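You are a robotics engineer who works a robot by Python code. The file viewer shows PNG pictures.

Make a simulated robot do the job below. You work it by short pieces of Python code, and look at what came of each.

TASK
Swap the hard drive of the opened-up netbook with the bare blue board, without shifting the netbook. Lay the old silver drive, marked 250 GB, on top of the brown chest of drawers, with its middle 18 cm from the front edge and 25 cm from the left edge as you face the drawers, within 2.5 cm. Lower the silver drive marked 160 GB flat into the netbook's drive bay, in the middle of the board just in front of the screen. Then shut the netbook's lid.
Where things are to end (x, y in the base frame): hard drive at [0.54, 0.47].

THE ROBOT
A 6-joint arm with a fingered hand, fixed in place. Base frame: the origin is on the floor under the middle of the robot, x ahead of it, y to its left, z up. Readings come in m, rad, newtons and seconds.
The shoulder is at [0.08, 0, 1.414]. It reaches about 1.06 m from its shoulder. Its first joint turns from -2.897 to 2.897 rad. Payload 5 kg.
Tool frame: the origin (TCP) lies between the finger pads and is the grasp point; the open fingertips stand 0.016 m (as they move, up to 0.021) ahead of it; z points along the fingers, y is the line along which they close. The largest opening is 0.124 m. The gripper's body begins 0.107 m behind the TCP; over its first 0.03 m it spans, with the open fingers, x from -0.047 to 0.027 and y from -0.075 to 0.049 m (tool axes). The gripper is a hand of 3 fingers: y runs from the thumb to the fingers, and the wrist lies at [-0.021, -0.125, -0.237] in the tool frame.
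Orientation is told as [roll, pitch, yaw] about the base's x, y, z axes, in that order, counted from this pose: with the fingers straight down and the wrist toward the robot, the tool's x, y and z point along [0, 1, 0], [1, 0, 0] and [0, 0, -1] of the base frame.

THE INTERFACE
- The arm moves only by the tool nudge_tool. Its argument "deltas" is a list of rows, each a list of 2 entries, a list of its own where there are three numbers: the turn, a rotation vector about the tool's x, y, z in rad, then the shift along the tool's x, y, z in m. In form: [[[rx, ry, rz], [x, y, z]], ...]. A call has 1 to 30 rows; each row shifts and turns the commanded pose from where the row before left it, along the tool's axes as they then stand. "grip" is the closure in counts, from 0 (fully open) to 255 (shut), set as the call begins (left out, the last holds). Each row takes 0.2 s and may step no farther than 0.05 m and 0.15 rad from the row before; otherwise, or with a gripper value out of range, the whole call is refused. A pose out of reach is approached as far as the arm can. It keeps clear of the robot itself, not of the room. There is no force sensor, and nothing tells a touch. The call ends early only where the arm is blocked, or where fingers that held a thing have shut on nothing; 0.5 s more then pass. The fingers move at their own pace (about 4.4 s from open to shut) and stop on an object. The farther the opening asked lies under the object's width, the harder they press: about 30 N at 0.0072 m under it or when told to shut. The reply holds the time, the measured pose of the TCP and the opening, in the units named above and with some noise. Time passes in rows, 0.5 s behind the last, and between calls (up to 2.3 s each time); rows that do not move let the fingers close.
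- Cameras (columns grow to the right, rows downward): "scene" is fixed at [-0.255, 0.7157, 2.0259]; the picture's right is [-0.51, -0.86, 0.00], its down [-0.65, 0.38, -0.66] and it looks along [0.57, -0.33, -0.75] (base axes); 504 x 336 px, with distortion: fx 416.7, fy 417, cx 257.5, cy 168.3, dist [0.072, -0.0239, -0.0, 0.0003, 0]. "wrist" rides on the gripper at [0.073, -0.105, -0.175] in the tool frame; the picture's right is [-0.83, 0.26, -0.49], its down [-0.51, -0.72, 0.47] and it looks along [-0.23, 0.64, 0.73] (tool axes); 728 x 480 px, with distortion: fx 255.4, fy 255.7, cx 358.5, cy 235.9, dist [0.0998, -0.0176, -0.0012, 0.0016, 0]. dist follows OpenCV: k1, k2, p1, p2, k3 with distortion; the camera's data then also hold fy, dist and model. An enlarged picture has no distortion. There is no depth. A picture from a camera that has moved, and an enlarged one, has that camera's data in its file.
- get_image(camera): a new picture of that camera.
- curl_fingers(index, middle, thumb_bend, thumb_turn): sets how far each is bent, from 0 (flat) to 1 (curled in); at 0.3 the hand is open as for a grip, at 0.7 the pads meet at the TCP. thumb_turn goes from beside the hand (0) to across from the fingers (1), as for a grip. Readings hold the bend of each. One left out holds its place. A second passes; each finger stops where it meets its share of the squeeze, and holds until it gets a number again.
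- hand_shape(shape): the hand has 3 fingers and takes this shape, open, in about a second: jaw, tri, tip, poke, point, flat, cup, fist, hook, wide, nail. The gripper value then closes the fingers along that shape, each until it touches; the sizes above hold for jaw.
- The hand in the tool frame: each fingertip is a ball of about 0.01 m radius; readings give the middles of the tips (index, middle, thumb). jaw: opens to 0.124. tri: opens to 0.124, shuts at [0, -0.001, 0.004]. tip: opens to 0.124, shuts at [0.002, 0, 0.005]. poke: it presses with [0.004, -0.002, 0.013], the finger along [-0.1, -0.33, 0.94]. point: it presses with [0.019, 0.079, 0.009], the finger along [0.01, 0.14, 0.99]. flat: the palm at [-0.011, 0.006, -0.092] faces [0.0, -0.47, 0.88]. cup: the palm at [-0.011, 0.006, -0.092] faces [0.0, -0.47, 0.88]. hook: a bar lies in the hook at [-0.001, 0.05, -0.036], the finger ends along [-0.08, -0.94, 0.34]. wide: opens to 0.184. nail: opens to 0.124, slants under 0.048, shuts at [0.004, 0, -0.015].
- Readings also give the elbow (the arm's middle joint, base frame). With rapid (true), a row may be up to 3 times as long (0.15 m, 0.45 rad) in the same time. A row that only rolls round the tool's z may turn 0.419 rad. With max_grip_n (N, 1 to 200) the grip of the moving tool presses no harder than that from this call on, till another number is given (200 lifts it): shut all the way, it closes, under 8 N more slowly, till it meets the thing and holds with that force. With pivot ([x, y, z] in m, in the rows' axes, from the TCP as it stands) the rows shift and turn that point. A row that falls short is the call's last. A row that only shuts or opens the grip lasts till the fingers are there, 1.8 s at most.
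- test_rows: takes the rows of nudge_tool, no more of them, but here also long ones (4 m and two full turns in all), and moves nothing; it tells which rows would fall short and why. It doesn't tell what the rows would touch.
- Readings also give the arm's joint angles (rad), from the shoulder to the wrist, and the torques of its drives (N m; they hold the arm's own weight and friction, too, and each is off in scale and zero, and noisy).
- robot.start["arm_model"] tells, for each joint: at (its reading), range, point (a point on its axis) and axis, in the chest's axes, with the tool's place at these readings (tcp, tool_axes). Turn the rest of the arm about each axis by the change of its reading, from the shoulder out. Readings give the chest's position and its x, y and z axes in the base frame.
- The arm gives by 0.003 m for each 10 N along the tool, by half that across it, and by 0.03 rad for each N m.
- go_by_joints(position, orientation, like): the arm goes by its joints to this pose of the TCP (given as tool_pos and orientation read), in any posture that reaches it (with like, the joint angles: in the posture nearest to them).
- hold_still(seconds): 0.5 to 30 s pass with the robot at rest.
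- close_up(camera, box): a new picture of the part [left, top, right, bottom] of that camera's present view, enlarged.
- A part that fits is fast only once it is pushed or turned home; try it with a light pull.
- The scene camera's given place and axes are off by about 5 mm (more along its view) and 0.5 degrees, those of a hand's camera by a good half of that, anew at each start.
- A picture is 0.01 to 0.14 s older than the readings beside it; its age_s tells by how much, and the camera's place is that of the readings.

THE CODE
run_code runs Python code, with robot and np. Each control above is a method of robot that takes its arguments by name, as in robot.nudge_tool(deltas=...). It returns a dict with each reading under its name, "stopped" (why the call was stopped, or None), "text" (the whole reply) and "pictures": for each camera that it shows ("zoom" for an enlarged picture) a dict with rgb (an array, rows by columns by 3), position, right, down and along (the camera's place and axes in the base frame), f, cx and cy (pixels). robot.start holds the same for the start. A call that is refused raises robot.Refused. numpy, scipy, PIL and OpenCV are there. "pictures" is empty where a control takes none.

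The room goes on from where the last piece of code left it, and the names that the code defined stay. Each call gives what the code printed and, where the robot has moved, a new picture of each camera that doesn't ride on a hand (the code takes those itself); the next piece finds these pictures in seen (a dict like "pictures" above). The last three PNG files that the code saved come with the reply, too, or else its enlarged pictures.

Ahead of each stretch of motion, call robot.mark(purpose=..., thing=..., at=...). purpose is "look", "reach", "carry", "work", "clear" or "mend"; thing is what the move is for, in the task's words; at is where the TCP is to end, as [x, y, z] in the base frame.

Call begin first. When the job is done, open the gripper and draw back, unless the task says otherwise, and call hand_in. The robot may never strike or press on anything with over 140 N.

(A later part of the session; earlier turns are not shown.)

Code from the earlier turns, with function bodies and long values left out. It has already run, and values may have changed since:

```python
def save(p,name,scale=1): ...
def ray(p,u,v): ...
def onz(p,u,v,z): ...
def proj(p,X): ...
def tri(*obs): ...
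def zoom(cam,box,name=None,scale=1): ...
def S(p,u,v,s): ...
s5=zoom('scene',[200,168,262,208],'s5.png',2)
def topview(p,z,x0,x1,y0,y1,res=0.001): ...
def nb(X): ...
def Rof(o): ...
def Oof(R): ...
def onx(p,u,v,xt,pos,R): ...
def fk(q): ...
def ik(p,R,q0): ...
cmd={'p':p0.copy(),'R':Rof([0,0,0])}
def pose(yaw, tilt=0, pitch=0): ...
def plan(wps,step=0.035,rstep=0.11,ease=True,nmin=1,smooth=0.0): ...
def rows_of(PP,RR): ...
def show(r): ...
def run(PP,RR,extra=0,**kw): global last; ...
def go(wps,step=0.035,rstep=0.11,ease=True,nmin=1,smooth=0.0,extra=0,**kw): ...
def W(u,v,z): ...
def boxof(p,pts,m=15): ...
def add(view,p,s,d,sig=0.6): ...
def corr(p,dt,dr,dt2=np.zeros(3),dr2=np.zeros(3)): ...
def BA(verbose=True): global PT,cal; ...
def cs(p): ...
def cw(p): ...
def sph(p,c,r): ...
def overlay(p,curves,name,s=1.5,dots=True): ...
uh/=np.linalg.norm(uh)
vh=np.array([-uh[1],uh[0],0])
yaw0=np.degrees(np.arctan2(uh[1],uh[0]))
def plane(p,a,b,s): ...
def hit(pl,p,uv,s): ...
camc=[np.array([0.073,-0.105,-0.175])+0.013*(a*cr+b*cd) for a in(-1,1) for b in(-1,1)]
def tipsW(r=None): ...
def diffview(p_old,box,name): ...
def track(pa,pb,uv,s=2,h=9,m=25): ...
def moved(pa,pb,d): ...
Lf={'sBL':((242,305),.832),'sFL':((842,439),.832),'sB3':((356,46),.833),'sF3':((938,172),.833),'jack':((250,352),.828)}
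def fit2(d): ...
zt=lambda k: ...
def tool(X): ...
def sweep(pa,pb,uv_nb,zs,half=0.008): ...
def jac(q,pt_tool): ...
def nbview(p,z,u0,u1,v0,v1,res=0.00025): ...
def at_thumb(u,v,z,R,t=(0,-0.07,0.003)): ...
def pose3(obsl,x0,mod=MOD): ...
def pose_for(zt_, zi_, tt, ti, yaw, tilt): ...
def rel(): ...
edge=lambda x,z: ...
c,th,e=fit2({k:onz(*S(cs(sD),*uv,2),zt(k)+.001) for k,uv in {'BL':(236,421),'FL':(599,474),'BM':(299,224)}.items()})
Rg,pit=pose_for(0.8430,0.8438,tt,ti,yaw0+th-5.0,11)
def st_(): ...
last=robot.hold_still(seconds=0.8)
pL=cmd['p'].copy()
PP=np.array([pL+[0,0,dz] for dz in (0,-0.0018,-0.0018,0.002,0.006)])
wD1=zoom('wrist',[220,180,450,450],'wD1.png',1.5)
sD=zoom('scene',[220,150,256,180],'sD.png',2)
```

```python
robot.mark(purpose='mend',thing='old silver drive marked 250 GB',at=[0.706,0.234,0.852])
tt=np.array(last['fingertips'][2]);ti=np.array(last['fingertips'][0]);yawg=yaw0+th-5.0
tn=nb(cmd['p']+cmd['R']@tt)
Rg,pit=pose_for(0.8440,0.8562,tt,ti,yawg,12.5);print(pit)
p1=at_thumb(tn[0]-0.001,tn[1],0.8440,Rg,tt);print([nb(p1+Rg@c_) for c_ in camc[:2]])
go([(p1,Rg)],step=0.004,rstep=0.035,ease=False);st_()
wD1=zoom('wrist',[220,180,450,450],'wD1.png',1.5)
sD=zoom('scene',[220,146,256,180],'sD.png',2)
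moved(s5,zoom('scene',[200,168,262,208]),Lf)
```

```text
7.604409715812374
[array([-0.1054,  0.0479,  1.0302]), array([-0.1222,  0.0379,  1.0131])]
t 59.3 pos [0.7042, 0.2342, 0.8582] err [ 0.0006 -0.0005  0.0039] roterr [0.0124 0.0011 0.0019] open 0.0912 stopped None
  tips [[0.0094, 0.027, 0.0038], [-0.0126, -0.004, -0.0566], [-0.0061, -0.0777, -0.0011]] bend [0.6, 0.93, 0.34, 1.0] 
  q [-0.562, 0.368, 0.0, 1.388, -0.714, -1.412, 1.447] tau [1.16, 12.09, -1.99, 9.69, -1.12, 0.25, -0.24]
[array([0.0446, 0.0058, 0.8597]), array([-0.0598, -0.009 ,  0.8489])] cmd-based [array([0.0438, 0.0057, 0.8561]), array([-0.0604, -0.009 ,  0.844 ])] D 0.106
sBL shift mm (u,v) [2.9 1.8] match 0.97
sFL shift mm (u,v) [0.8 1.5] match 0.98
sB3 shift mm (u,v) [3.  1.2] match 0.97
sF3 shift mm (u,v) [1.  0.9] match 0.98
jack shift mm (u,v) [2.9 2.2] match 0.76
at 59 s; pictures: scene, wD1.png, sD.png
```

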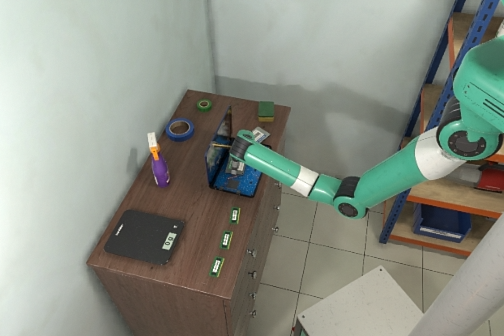

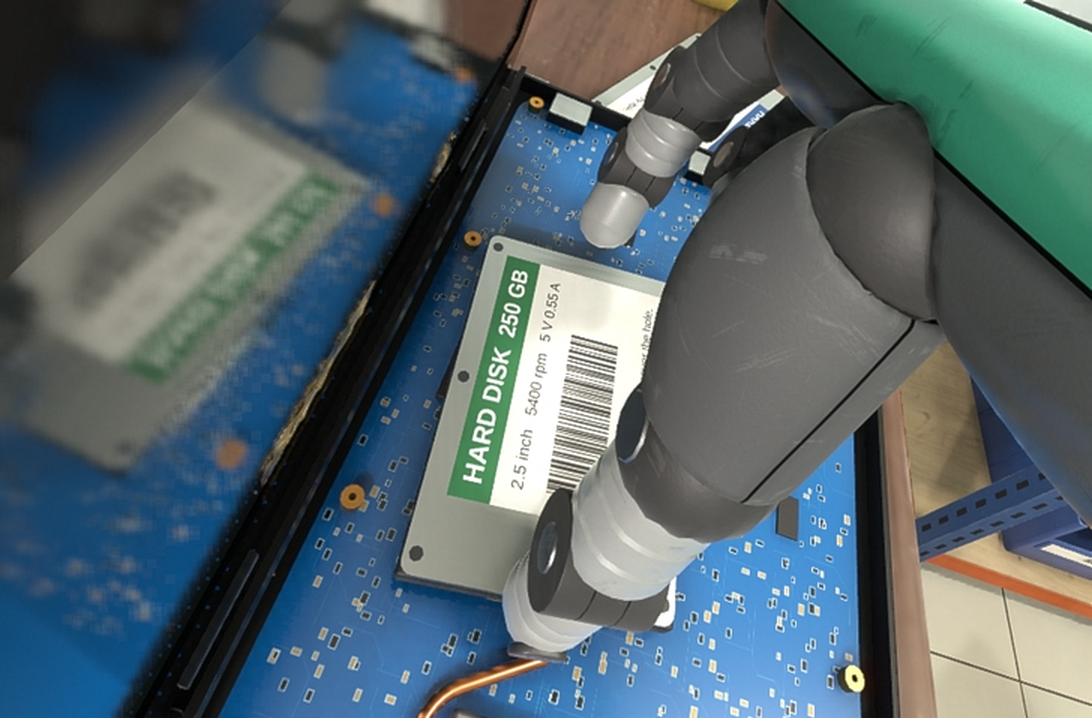

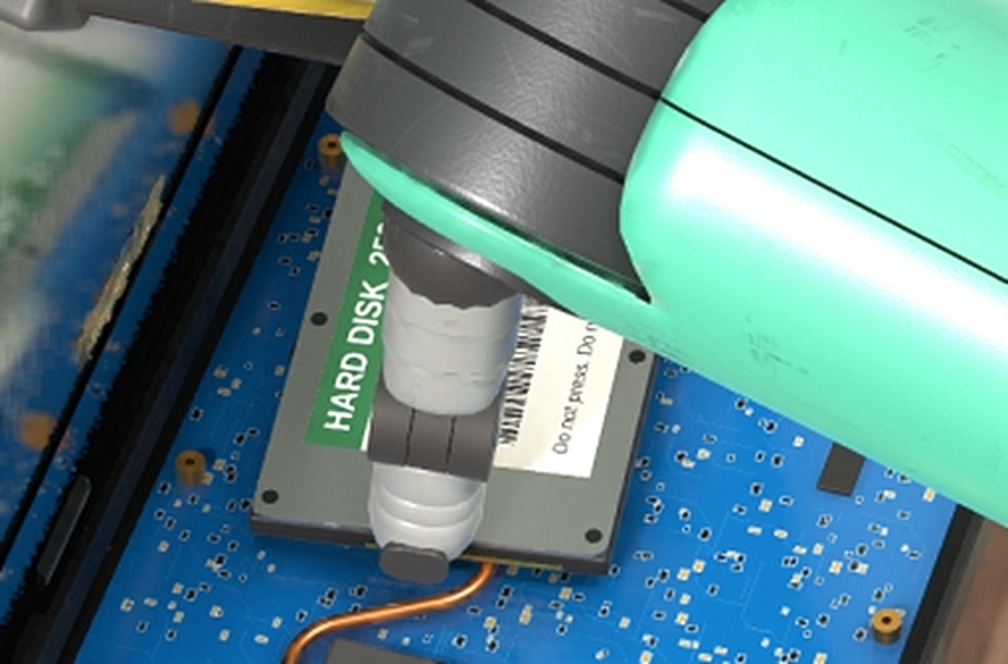

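```python
cD,RDr=pose3([(cs(sD),2,{'BL':(270,496),'FL':(593,536),'BM':(319,319),'FM':(637,356)}),(cw(wD1),1.5,{'BR':(497,247),'BM':(463,376),'BL':(416,553)})],[0.0,0,.842,0,0,0.06]);rel()
cn=nb(cD);th=np.degrees(np.arctan2(RDr[:,0]@vh,RDr[:,0]@uh));ax=np.array([np.cos(np.radians(th)),np.sin(np.radians(th))])
tt=np.array(last['fingertips'][2]);ti=np.array(last['fingertips'][0])
tn=nb(cmd['p']+cmd['R']@tt)
yawg=yaw0+th-np.degrees(np.arctan2(ti[0]-tt[0],0.117))
R1,_=pose_for(0.8535,0.859,tt,ti,yawg,12);R2,_=pose_for(0.852,0.854,tt,ti,yawg,11)
tp=cn[:2]-0.062*ax;print(tp)
go([(at_thumb(tn[0]-.001,tn[1],0.8535,R1,tt),R1),(at_thumb(tp[0],tp[1],0.852,R2,tt),R2)],step=0.005,rstep=0.035,ease=False,extra=1);st_()
wD1=zoom('wrist',[220,180,450,450],'wD1.png',1.5)
sD=zoom('scene',[220,146,256,180],'sD.png',2)
```

```text
centre [-0.006  -0.0001  0.839 ] roll,pitch,yaw deg [-0.3 -2.9  7.1] rms 0.97
tip in drive frame [ 0.0519 -0.0005  0.0181]
tip in drive frame [-0.0539 -0.0022  0.0127]
left end [-0.0546 -0.0062  0.8365] right end [0.0426 0.006  0.8415]
[-0.0675 -0.0078]
t 60.4 pos [0.7008, 0.2385, 0.8546] err [ 0.0007 -0.0017 -0.0003] roterr [-0.0017 -0.0014  0.0076] open 0.0896 stopped None
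  tips [[0.0094, 0.027, 0.0038], [-0.0126, -0.004, -0.0566], [-0.006, -0.076, -0.0003]] bend [0.6, 0.93, 0.34, 1.0] 
  q [-0.546, 0.396, 0.0, 1.372, -0.637, -1.459, 1.421] tau [0.39, 15.72, -1.99, 14.01, -1.66, 0.38, -0.08]
[array([0.0392, 0.006 , 0.8537]), array([-0.0641, -0.0076,  0.8509])] cmd-based [array([0.0374, 0.0068, 0.854 ]), array([-0.0658, -0.0076,  0.8513])] D 0.1042
at 60 s; pictures: scene, wD1.png, sD.png
```

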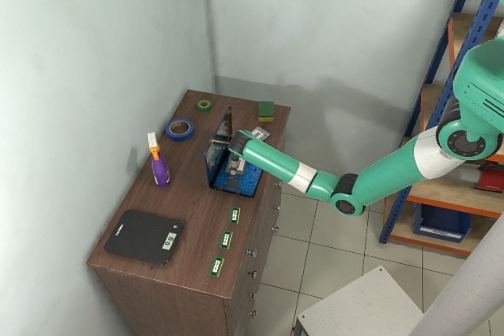

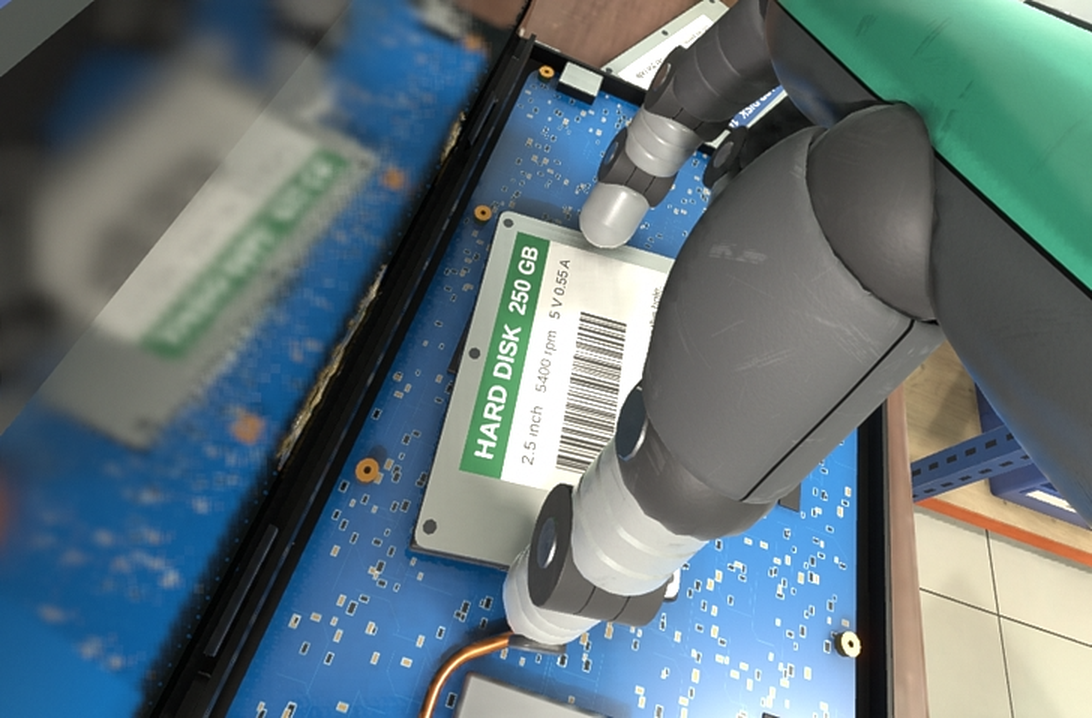

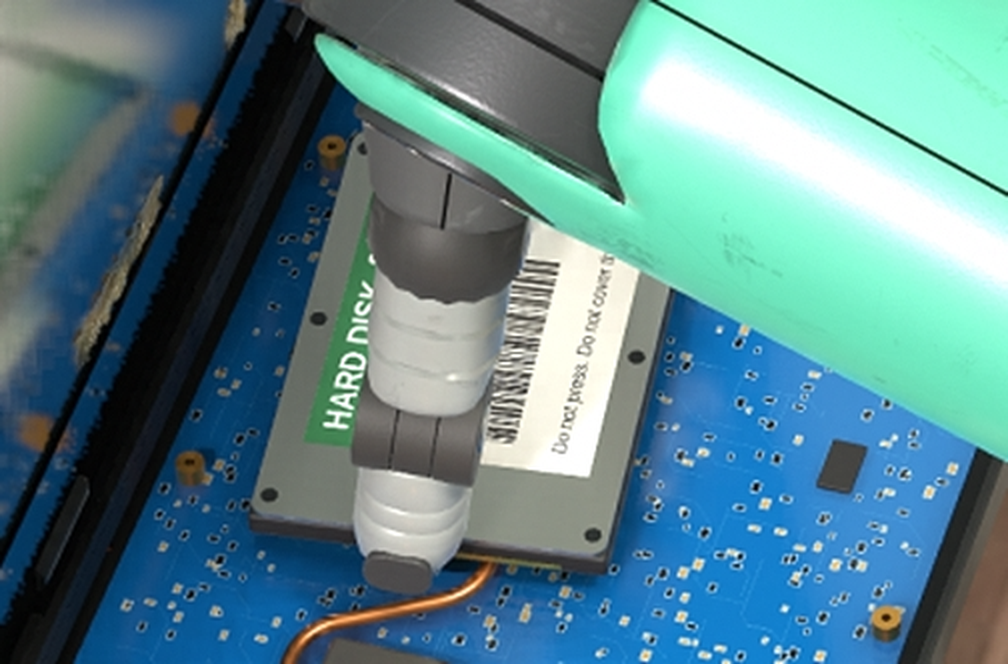

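```python
c,th,e=fit2({k:onz(*S(cs(sD),*uv,2),zt(k)+.0008) for k,uv in {'BL':(269,495),'FL':(593,535),'BM':(318,318),'FM':(637,357)}.items()});print(c,th,e)
print(fit2({k:onz(*S(cw(wD1),*uv,1.5),zt(k)+.0008) for k,uv in {'BR':(508,223),'BM':(474,353),'BL':(430,526)}.items()}))
sLevel=sD
ax=np.array([np.cos(np.radians(th)),np.sin(np.radians(th))])
last=robot.curl_fingers(index=0.565);show(last)
tt=np.array(last['fingertips'][2]);ti=np.array(last['fingertips'][0])
tp=c-0.063*ax
R1,_=pose_for(0.850,0.8535,tt,ti,yawg,11);Rg,_=pose_for(0.8465,0.8465,tt,ti,yawg,11)
go([(at_thumb(tp[0],tp[1],0.850,R1,tt),R1),(at_thumb(tp[0],tp[1],0.8465,Rg,tt),Rg)],step=0.004,rstep=0.035,ease=False);st_()
wD1=zoom('wrist',[220,180,450,450],'wD1.png',1.5)
sD=zoom('scene',[220,146,256,180],'sD.png',2)
```

```text
[-0.0089 -0.0007] 7.459233524044898 0.00016169338533577465
(array([-0.0088, -0.0015]), np.float64(7.266489310158231), np.float64(0.0004374917952262858))
t 61.3 pos [0.7008, 0.2388, 0.8546] err [ 0.0007 -0.0014 -0.0003] roterr [-0.0013 -0.0003  0.0056] open 0.0936 stopped None
  tips [[0.0092, 0.0306, 0.0048], [-0.0126, -0.004, -0.0566], [-0.006, -0.076, -0.0003]] bend [0.56, 0.93, 0.34, 1.0] 
  q [-0.546, 0.396, 0.0, 1.372, -0.637, -1.459, 1.421] tau [0.69, 16.05, -1.61, 13.68, -1.76, 0.45, -0.05]
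t 62.4 pos [0.6975, 0.2433, 0.8504] err [ 0.002  -0.0002  0.0015] roterr [-0.0014 -0.002   0.0008] open 0.0943 stopped None
  tips [[0.0091, 0.0316, 0.004], [-0.0126, -0.004, -0.0566], [-0.006, -0.076, -0.0003]] bend [0.56, 0.93, 0.34, 1.0] 
  q [-0.55, 0.393, 0.0, 1.37, -0.623, -1.457, 1.417] tau [0.25, 14.21, -1.58, 12.55, -0.87, 0.46, -0.17]
[array([0.038 , 0.0068, 0.8489]), array([-0.0698, -0.0075,  0.848 ])] cmd-based [array([0.0364, 0.0055, 0.8473]), array([-0.0714, -0.0089,  0.8465])] D 0.1087
at 62 s; pictures: scene, wD1.png, sD.png
```

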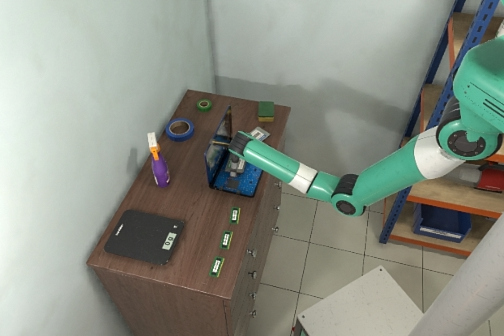

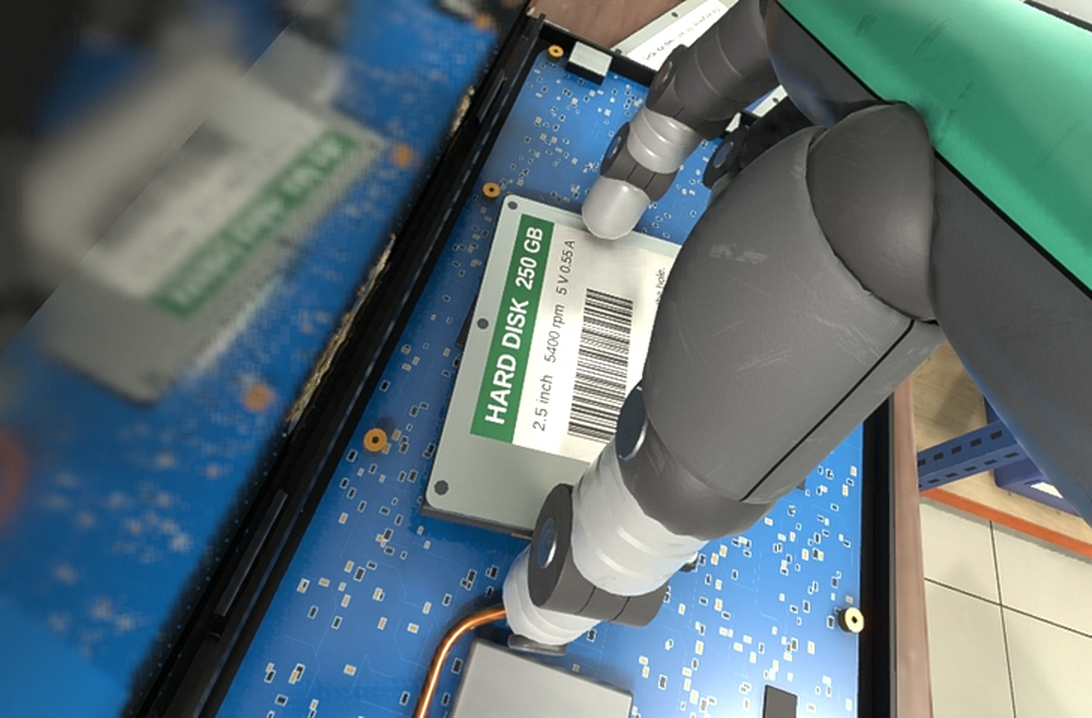

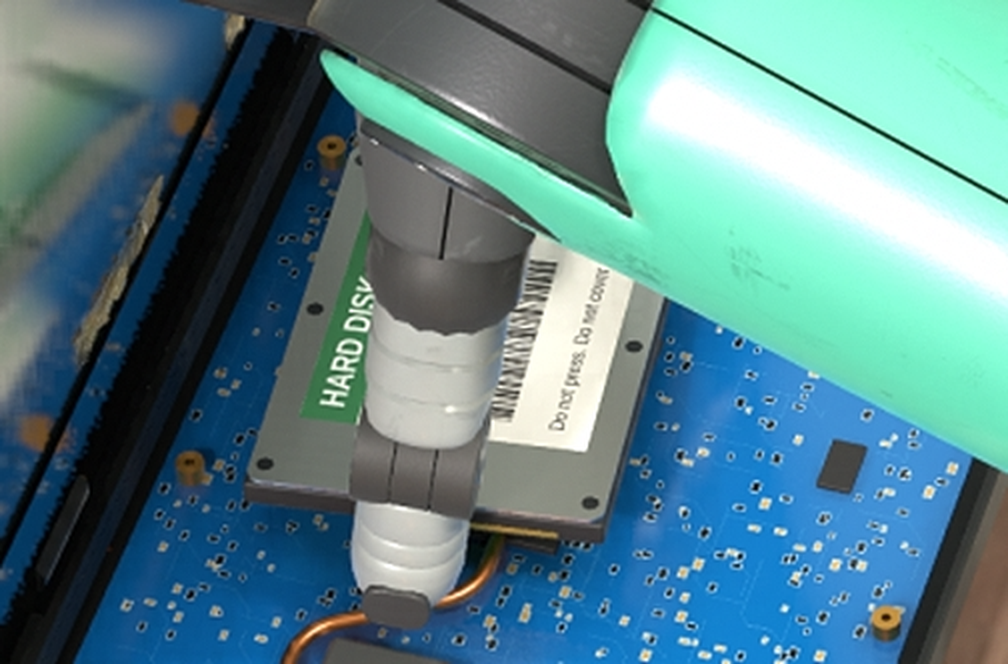

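```python
Rg,_=pose_for(0.8462,0.8430,tt,[0.009,0.038,0.0045],yawg,11)
go([(at_thumb(tp[0]+0.001,tp[1],0.8462,Rg,tt),Rg)],step=0.004,rstep=0.02,ease=False,max_grip_n=16);st_()
last=robot.curl_fingers(index=0.515);show(last);st_()
wD1=zoom('wrist',[220,180,450,450],'wD1.png',1.5)
sD=zoom('scene',[220,146,256,180],'sD.png',2)
moved(s5,zoom('scene',[200,168,262,208]),Lf)
```

```text
t 63.3 pos [0.6985, 0.2434, 0.85] err [0.002  0.0003 0.0039] roterr [-0.0103 -0.001   0.0013] open 0.0941 stopped None
  tips [[0.0097, 0.0299, 0.0044], [-0.0126, -0.004, -0.0566], [-0.0059, -0.0773, -0.0005]] bend [0.57, 0.93, 0.34, 1.0] 
  q [-0.538, 0.396, 0.0, 1.372, -0.595, -1.457, 1.403] tau [0.36, 13.09, -1.64, 9.85, 0.51, 0.24, -0.23]
[array([0.0368, 0.0084, 0.8475]), array([-0.0705, -0.007 ,  0.8495])] cmd-based [array([0.0356, 0.0069, 0.8433]), array([-0.0716, -0.0088,  0.8464])] D 0.1084
t 64.6 pos [0.6979, 0.2414, 0.847] err [ 0.0014 -0.0017  0.0009] roterr [-0.0028 -0.004  -0.0003] open 0.1005 stopped None
  tips [[0.0107, 0.0367, 0.0054], [-0.0126, -0.004, -0.0566], [-0.0068, -0.0794, -0.0007]] bend [0.53, 0.93, 0.36, 1.0] 
  q [-0.534, 0.396, 0.0, 1.365, -0.588, -1.452, 1.401] tau [0.32, 14.54, -1.49, 12.26, -0.84, 0.18, -0.23]
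[array([0.0446, 0.0078, 0.8434]), array([-0.0716, -0.0099,  0.8471])] cmd-based [array([0.0424, 0.008 , 0.8425]), array([-0.0738, -0.0097,  0.8465])] D 0.1176
sBL shift mm (u,v) [2.9 1.9] match 0.96
sFL shift mm (u,v) [1.4 1.9] match 0.97
sB3 shift mm (u,v) [3.  1.2] match 0.96
sF3 shift mm (u,v) [1.5 1.2] match 0.99
jack shift mm (u,v) [2.9 2.2] match 0.91
at 65 s; pictures: scene, wD1.png, sD.png
```

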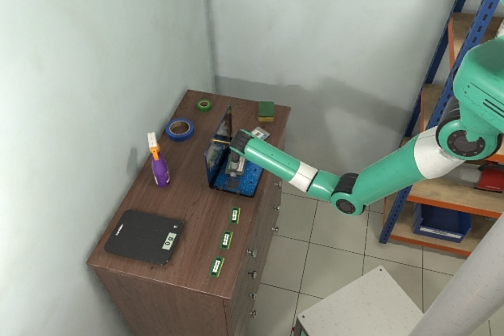

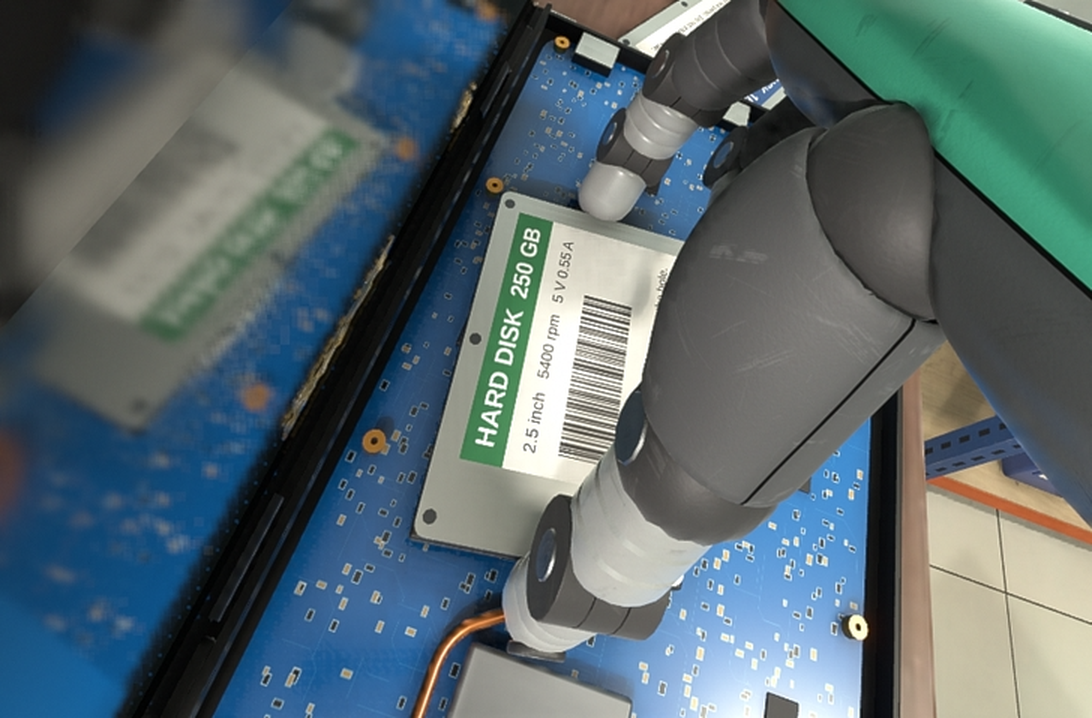

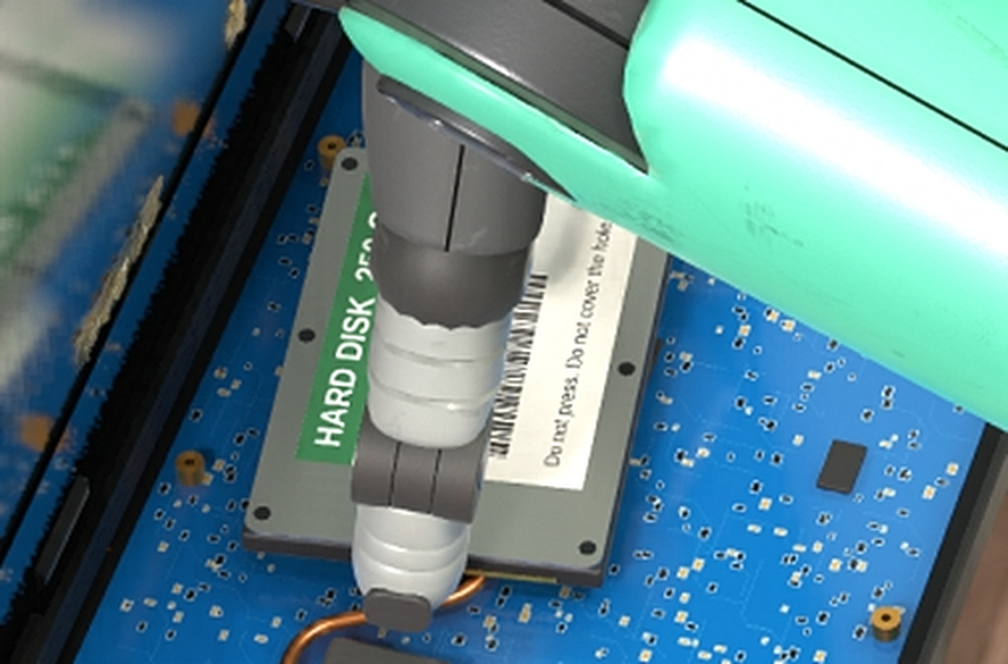

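```python
tt=np.array(last['fingertips'][2]);ti=np.array(last['fingertips'][0])
tn=nb(cmd['p']+cmd['R']@tt)
Rg,_=pose_for(0.8420,0.8432,tt,ti,yawg,11)
go([(at_thumb(tn[0],tn[1],0.8420,Rg,tt),Rg)],step=0.003,rstep=0.02,ease=False,max_grip_n=15);st_()
last=robot.curl_fingers(index=0.75,thumb_bend=0.6);show(last);st_()
last=robot.hold_still(seconds=0.8);show(last);st_()
wD1=zoom('wrist',[220,180,450,450],'wD1.png',1.5)
sD=zoom('scene',[220,146,256,180],'sD.png',2)
moved(s5,zoom('scene',[200,168,262,208]),Lf)
```

```text
t 65.8 pos [0.6965, 0.2429, 0.8463] err [0.0005 0.0002 0.0011] roterr [ 0.0018 -0.005  -0.0032] open 0.1026 stopped None
  tips [[0.0114, 0.0373, 0.0052], [-0.0126, -0.004, -0.0566], [-0.0068, -0.0794, -0.0007]] bend [0.52, 0.93, 0.36, 1.0] 
  q [-0.553, 0.391, 0.0, 1.358, -0.634, -1.447, 1.426] tau [1.15, 13.81, -2.33, 11.53, -1.51, 0.04, -0.26]
[array([0.0433, 0.0083, 0.8445]), array([-0.0736, -0.0095,  0.8432])] cmd-based [array([0.0432, 0.0076, 0.8435]), array([-0.0738, -0.0097,  0.842 ])] D 0.1183
t 66.8 pos [0.6969, 0.2436, 0.8462] err [0.0009 0.0009 0.001 ] roterr [ 0.0075 -0.005  -0.0011] open 0.1 stopped None
  tips [[0.0089, 0.0404, 0.0056], [-0.0126, -0.004, -0.0566], [-0.0053, -0.0729, 0.0008]] bend [0.49, 0.93, 0.35, 1.0] 
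  q [-0.552, 0.391, 0.0, 1.36, -0.628, -1.45, 1.422] tau [2.99, 13.79, -1.88, 10.72, -1.9, 0.27, -0.12]
[array([0.0462, 0.0066, 0.8434]), array([-0.0673, -0.007 ,  0.8425])] cmd-based [array([0.0463, 0.0052, 0.8428]), array([-0.0672, -0.0081,  0.841 ])] D 0.1143
t 67.6 pos [0.697, 0.2436, 0.8462] err [0.001  0.0009 0.001 ] roterr [ 0.0075 -0.005  -0.0011] open 0.1 stopped None
  tips [[0.0089, 0.0404, 0.0056], [-0.0126, -0.004, -0.0566], [-0.0053, -0.0729, 0.0008]] bend [0.49, 0.93, 0.35, 1.0] 
  q [-0.552, 0.393, 0.0, 1.36, -0.628, -1.452, 1.424] tau [2.57, 13.59, -1.87, 11.0, -2.08, 0.36, -0.13]
[array([0.0462, 0.0067, 0.8434]), array([-0.0672, -0.0069,  0.8425])] cmd-based [array([0.0463, 0.0052, 0.8428]), array([-0.0672, -0.0081,  0.841 ])] D 0.1143
sBL shift mm (u,v) [3.2 1.8] match 0.97
sFL shift mm (u,v) [1.1 1.5] match 0.98
sB3 shift mm (u,v) [3.3 1.2] match 0.97
sF3 shift mm (u,v) [1.3 0.9] match 0.99
jack shift mm (u,v) [3.  1.9] match 0.9
at 68 s; pictures: scene, wD1.png, sD.png
```

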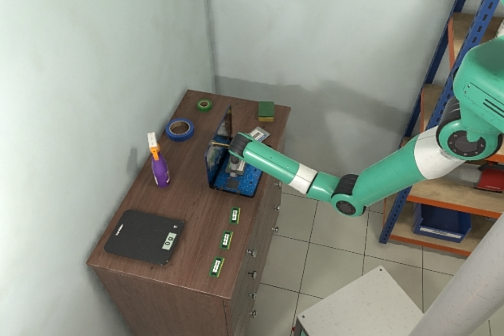

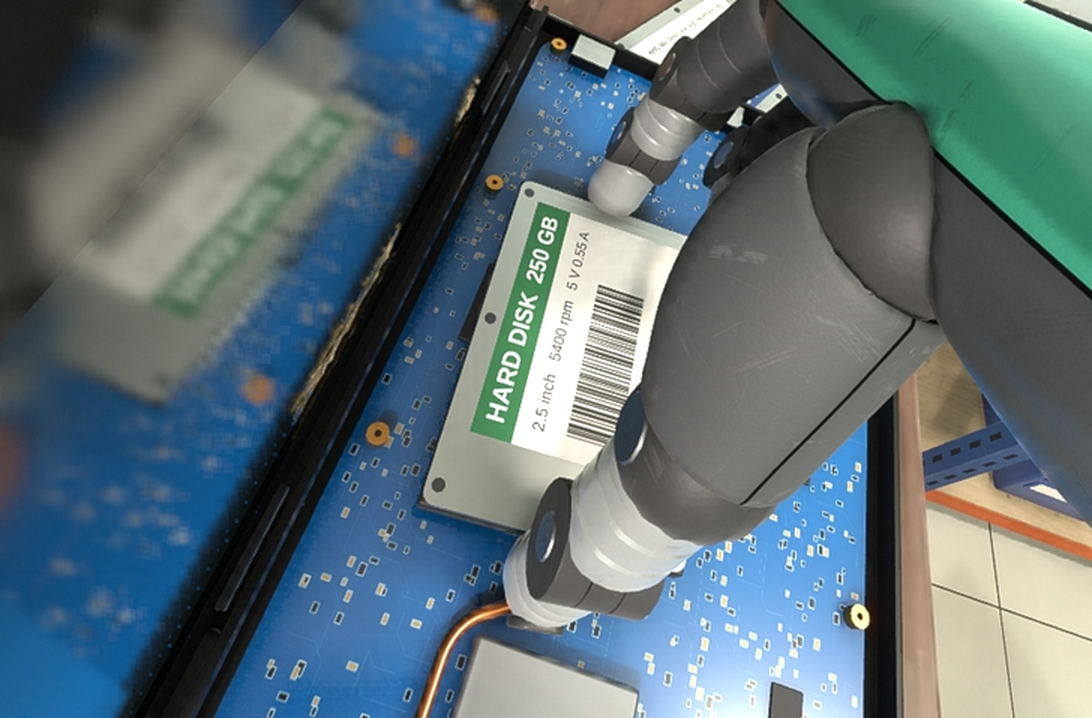

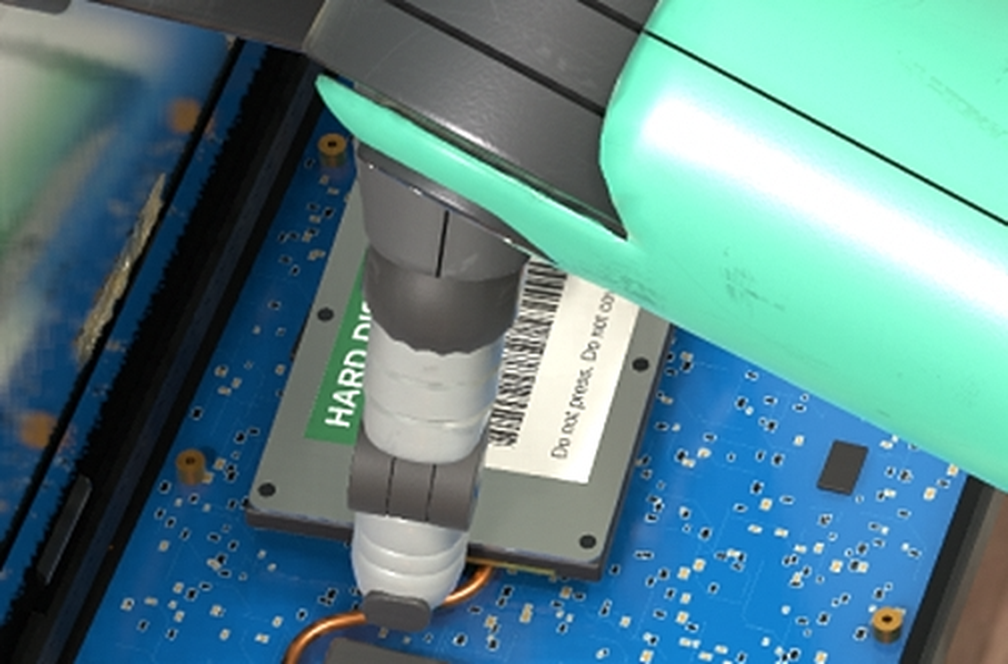

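```python
wG0=wD1;pL=cmd['p'].copy()
robot.mark(purpose='carry',thing='old silver drive marked 250 GB',at=[0.554,0.457,0.836])
PP=np.array([pL+[0,0,dz] for dz in (0,0.003,0.006,0.009)]);run(PP,np.array([Rg]*len(PP)));st_()
wD1=zoom('wrist',[220,180,450,450],'wD1.png',1.5)
sD=zoom('scene',[220,146,256,180],'sD.png',2)
```

```text
t 68.6 pos [0.6975, 0.2414, 0.8533] err [ 0.0015 -0.0013 -0.0009] roterr [-0.0002 -0.006  -0.0036] open 0.0997 stopped None
  tips [[0.0087, 0.0422, 0.0062], [-0.0126, -0.004, -0.0566], [-0.0048, -0.0715, 0.0013]] bend [0.49, 0.93, 0.35, 1.0] 
  q [-0.553, 0.393, 0.0, 1.375, -0.637, -1.463, 1.415] tau [0.59, 16.5, -2.04, 14.41, -1.99, 0.47, -0.09]
[array([0.05  , 0.0054, 0.8503]), array([-0.0638, -0.0075,  0.8487])] cmd-based [array([0.0481, 0.0051, 0.8512]), array([-0.0658, -0.0075,  0.8497])] D 0.1146
at 69 s; pictures: scene, wD1.png, sD.png
```

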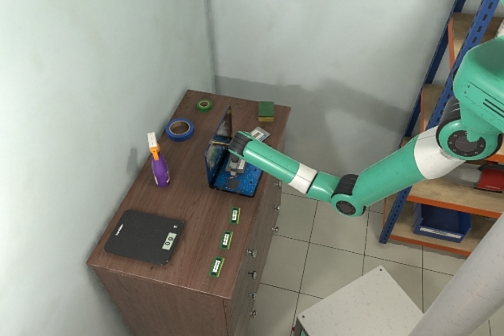

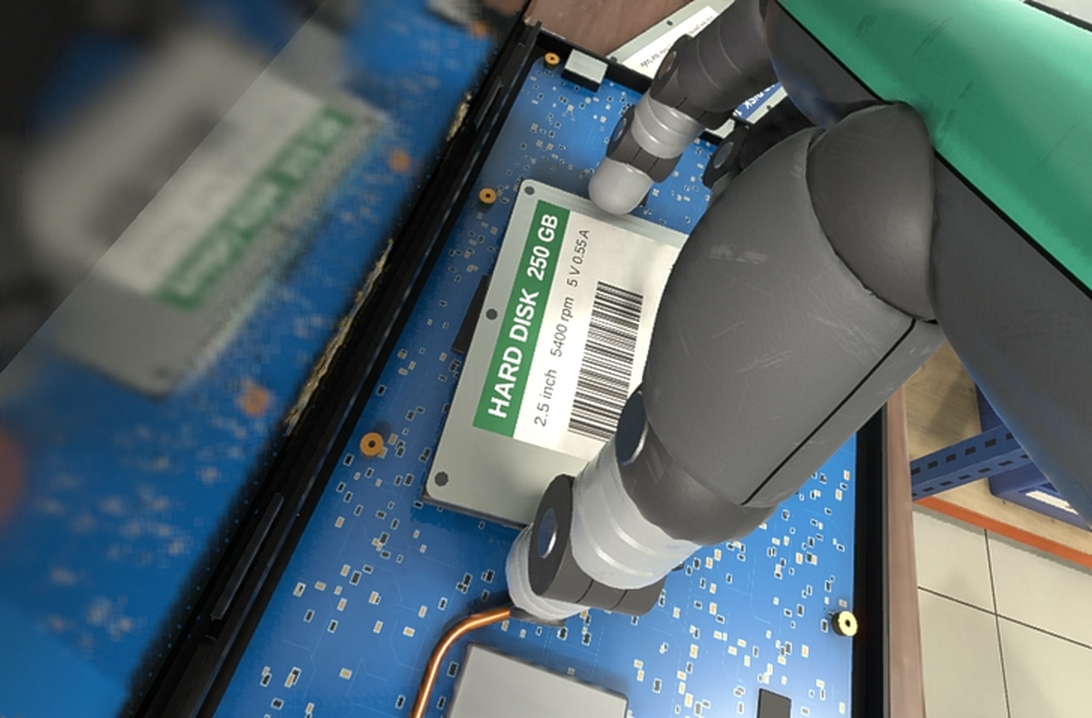

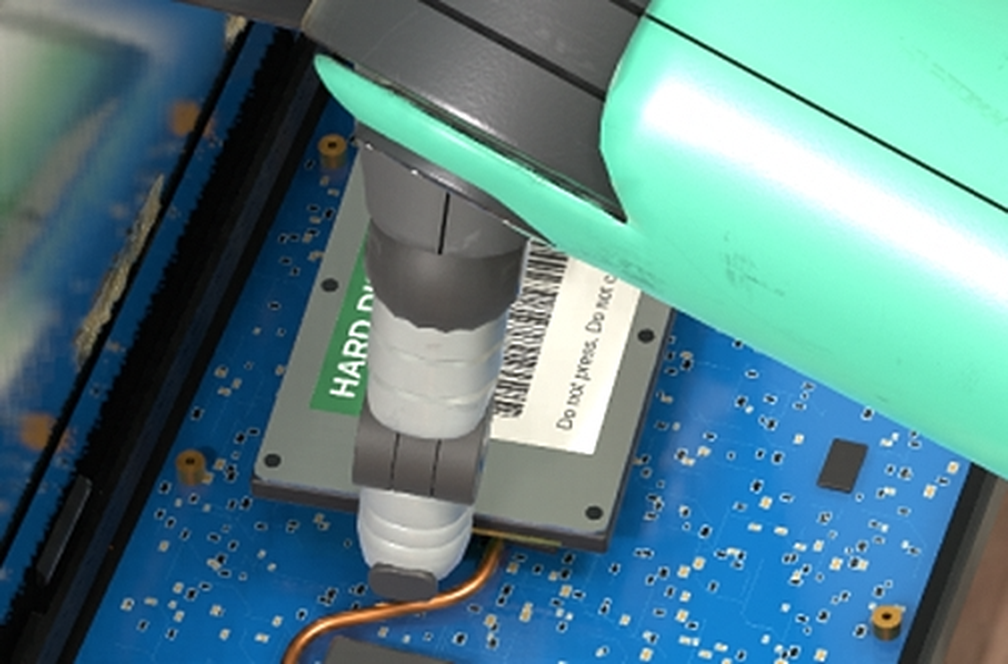

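```python
tt=np.array(last['fingertips'][2]);ti=np.array(last['fingertips'][0]);dc=(tt+ti)/2+[0,0.0005,0]
ZT=0.821
line=np.degrees(np.arctan2(ti[0]-tt[0],ti[1]-tt[1]))
Rp,_=pose_for(0.0008,0,tt,ti,-45-line+1.5,11)
tgt=np.array([0.538,0.467,ZT+0.0104])
c0=cmd['p']+cmd['R']@dc
wps=[(c0+[0,0,0.018]-0.003*vh-Rg@dc,Rg),(c0+[0,0,0.030]-0.02*uh-0.004*vh-Rg@dc,Rg),(W(-0.17,-0.002,0.88)-Rp@dc,Rp),(tgt+[0,0,0.035]+0.015*uh-Rp@dc,Rp),(tgt+[0,0,0.012]-Rp@dc,Rp)]
PP,RR=plan(wps,step=0.026,smooth=0.15)
print(nb(tgt),robot.test_rows(deltas=rows_of(PP,RR))['text'])
run(PP,RR);st_()
wD1=zoom('wrist',[220,180,450,450],'wD1.png',1.5)
sD=zoom('scene',[140,170,260,270],'sD.png',2)
```

```text
[-0.2661  0.0336  0.8314] every row is in reach
fingertips at the last pose, as now bent (base frame): [[0.581, 0.428, 0.843], [0.525, 0.443, 0.9], [0.498, 0.506, 0.844]]
t 71.7 pos [0.5469, 0.455, 0.8455] err [ 0.0019  0.0005 -0.0014] roterr [-0.0032 -0.004  -0.0015] open 0.0997 stopped None
  tips [[0.0087, 0.0422, 0.0062], [-0.0126, -0.004, -0.0566], [-0.0048, -0.0715, 0.0013]] bend [0.48, 0.93, 0.35, 1.0] 
  q [-0.991, 0.52, 0.0, 1.159, -0.689, -1.693, 1.848] tau [1.17, 17.09, -1.95, 13.75, -2.08, 0.08, -0.05]
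[array([-0.2085,  0.0391,  0.8417]), array([-0.3229,  0.0317,  0.8422])] cmd-based [array([-0.2095,  0.0373,  0.843 ]), array([-0.3238,  0.03  ,  0.8438])] D 0.1146
at 72 s; pictures: scene, wD1.png, sD.png
```

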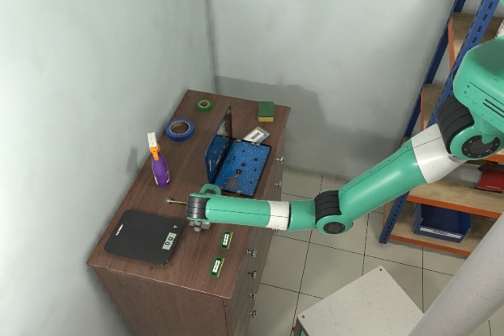

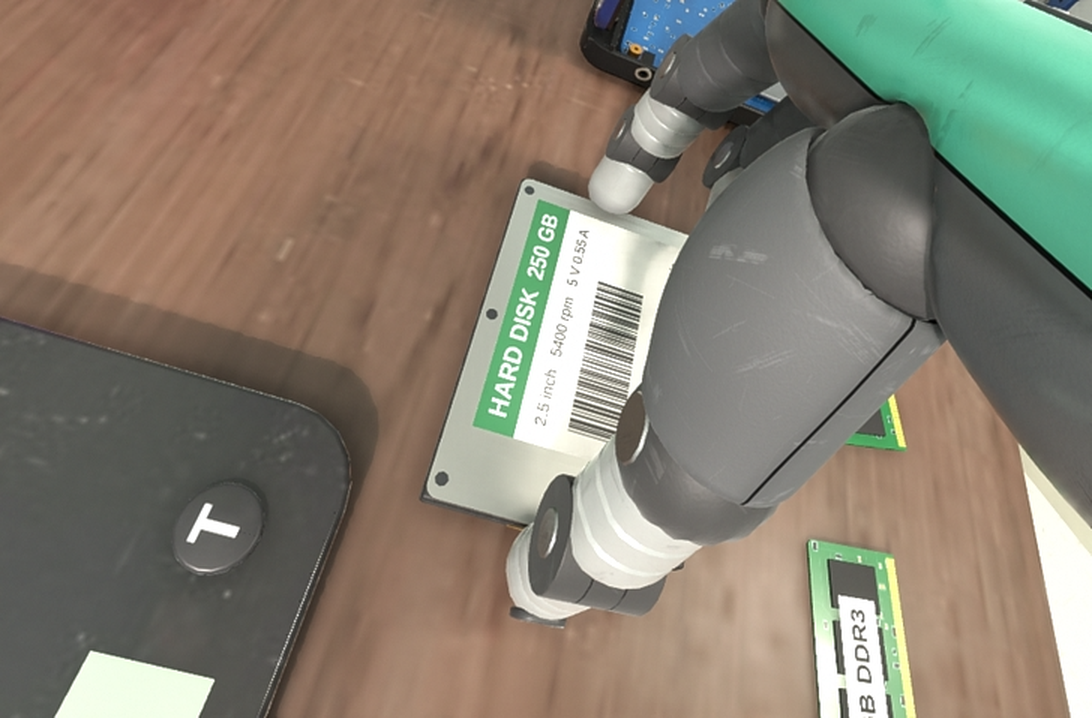

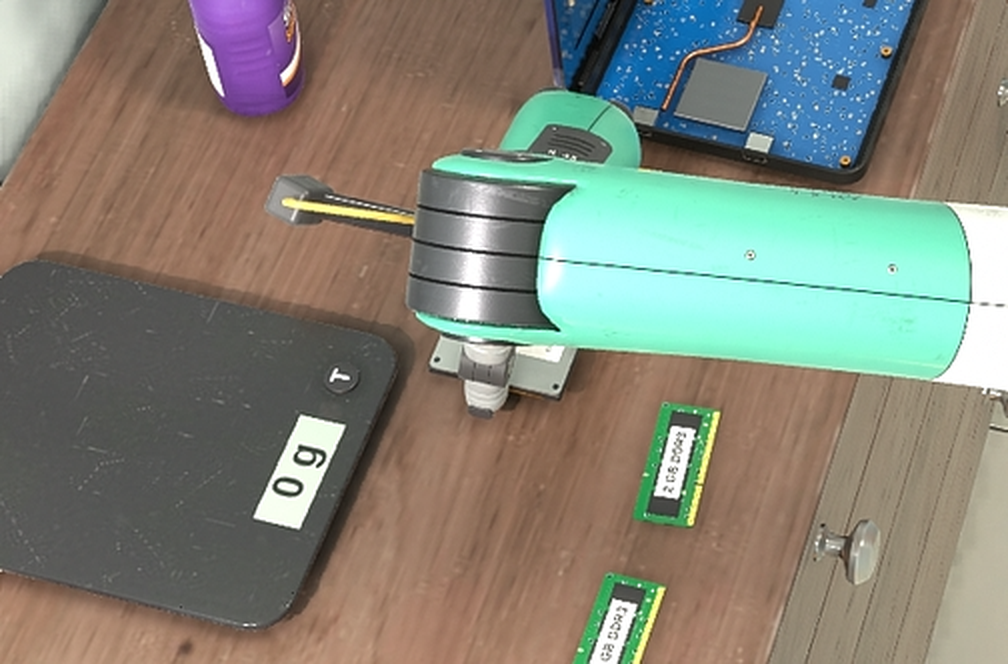

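```python
go([(tgt+[0,0,0.0]-Rp@dc,Rp)],step=0.005,ease=False);st_()
wD1=zoom('wrist',[220,180,450,450],'wD1.png',1.5)
b1=zoom('scene',[200,120,284,200],'b1.png',2)
b2=zoom('scene',[215,140,265,185],'b2.png',2)
```

```text
t 72.5 pos [0.5461, 0.4536, 0.8356] err [ 0.0011 -0.0009  0.0007] roterr [-0.0012 -0.004  -0.0011] open 0.0997 stopped None
  tips [[0.0087, 0.0422, 0.0062], [-0.0126, -0.004, -0.0566], [-0.0048, -0.0715, 0.0013]] bend [0.48, 0.93, 0.35, 1.0] 
  q [-0.993, 0.52, 0.0, 1.129, -0.686, -1.669, 1.869] tau [-0.12, 16.5, -1.66, 12.37, -2.01, 0.04, -0.05]
[array([-0.2081,  0.0375,  0.8317]), array([-0.3224,  0.0301,  0.8324])] cmd-based [array([-0.2095,  0.0373,  0.831 ]), array([-0.3238,  0.03  ,  0.8318])] D 0.1146
at 73 s; pictures: scene, wD1.png, b1.png, b2.png
```

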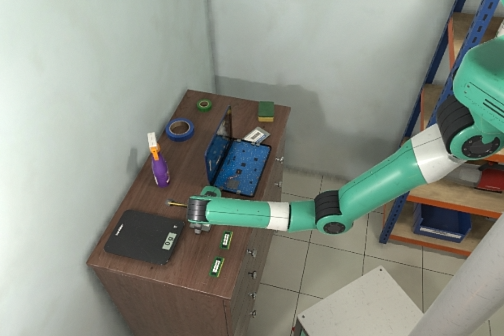

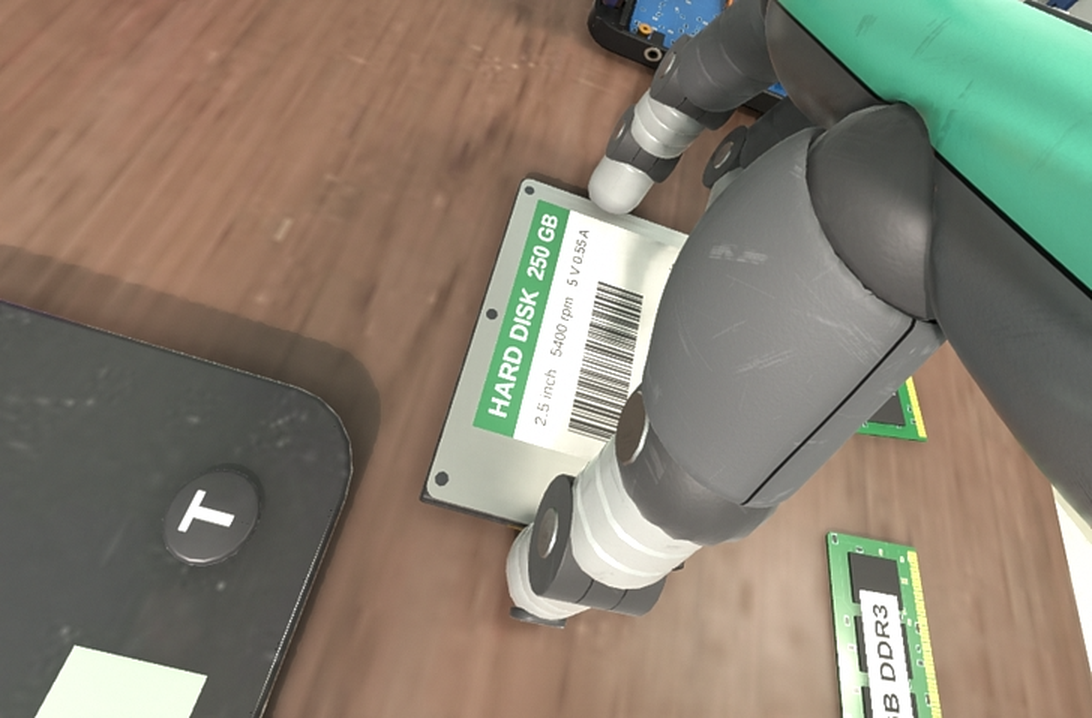

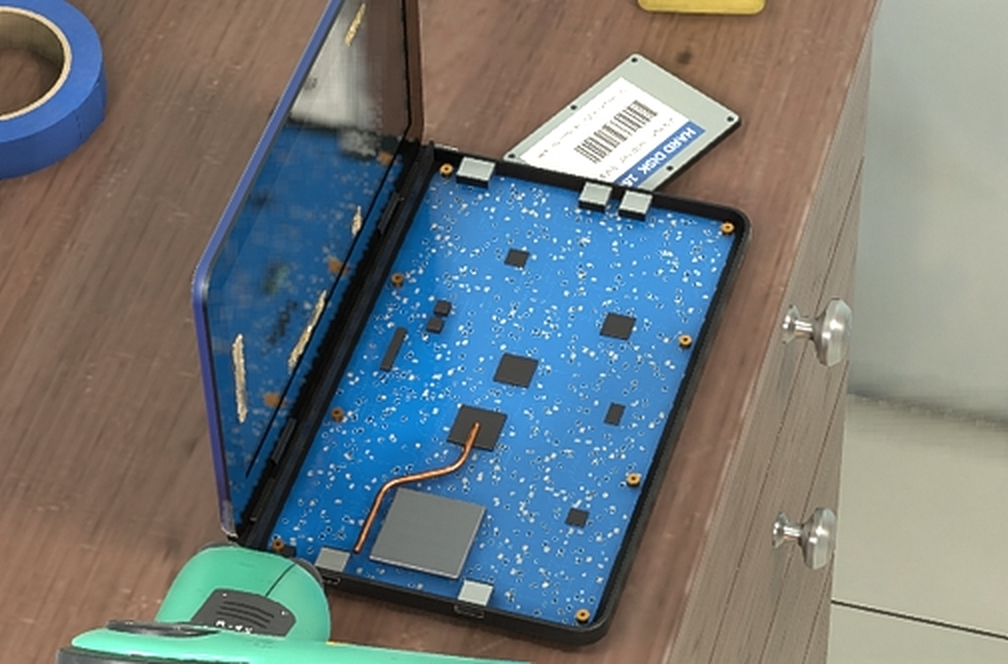

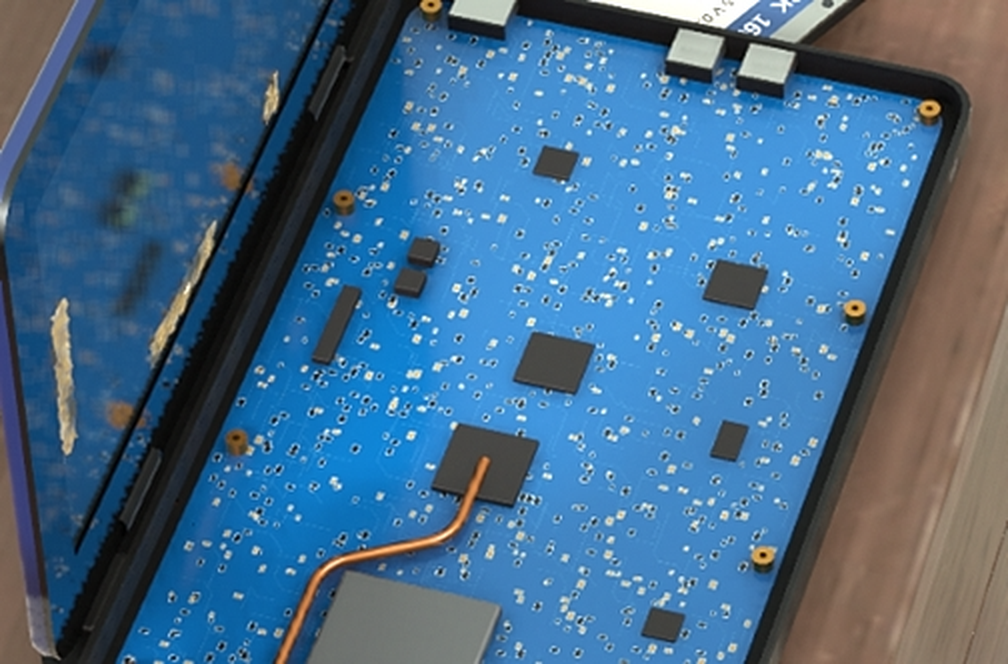

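```python
robot.mark(purpose='clear',thing='old silver drive marked 250 GB',at=(cmd['p']+[0,0,0.04]-0.02*vh).round(3).tolist())
last=robot.curl_fingers(index=0.41,thumb_bend=0.27);show(last);st_()
pL=cmd['p'].copy()
go([(pL+[0,0,0.02],None),(pL+[0,0,0.04]-0.02*vh,None)],step=0.025);st_()
wP=robot.get_image(camera='wrist')['pictures']['wrist'];save(wP,'wP.png',1.5)
wD1=zoom('wrist',[220,180,450,450],'wD1.png',1.5)
s4b=zoom('scene',[236,120,278,156],'s4b.png',2)
```

```text
t 73.5 pos [0.5458, 0.4536, 0.8354] err [ 0.0008 -0.0009  0.0005] roterr [-0.0008 -0.004  -0.0031] open 0.116 stopped None
  tips [[0.0088, 0.0549, 0.0052], [-0.0126, -0.004, -0.0566], [-0.0064, -0.0749, -0.0002]] bend [0.41, 0.93, 0.34, 1.0] 
  q [-0.993, 0.518, 0.0, 1.131, -0.684, -1.669, 1.869] tau [0.79, 16.36, -1.56, 13.11, -2.1, 0.02, -0.07]
[array([-0.1956,  0.0366,  0.8327]), array([-0.3261,  0.0281,  0.8334])] cmd-based [array([-0.1968,  0.0364,  0.8322]), array([-0.3273,  0.0283,  0.8329])] D 0.1308
t 74.8 pos [0.532, 0.4399, 0.8752] err [ 0.0017 -0.0009  0.0003] roterr [-0.0008 -0.002  -0.0031] open 0.1153 stopped None
  tips [[0.0088, 0.0549, 0.0052], [-0.0126, -0.004, -0.0566], [-0.0065, -0.0746, 0.0007]] bend [0.41, 0.93, 0.33, 1.0] 
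  q [-1.0, 0.468, 0.0, 1.321, -0.698, -1.78, 1.784] tau [1.27, 16.56, -1.88, 12.85, -2.2, -0.01, -0.13]
[array([-0.195 ,  0.0172,  0.8725]), array([-0.3252,  0.0087,  0.8722])] cmd-based [array([-0.1968,  0.0164,  0.8722]), array([-0.327 ,  0.0084,  0.872 ])] D 0.1305
at 75 s; pictures: scene, wP.png, wD1.png, s4b.png
```

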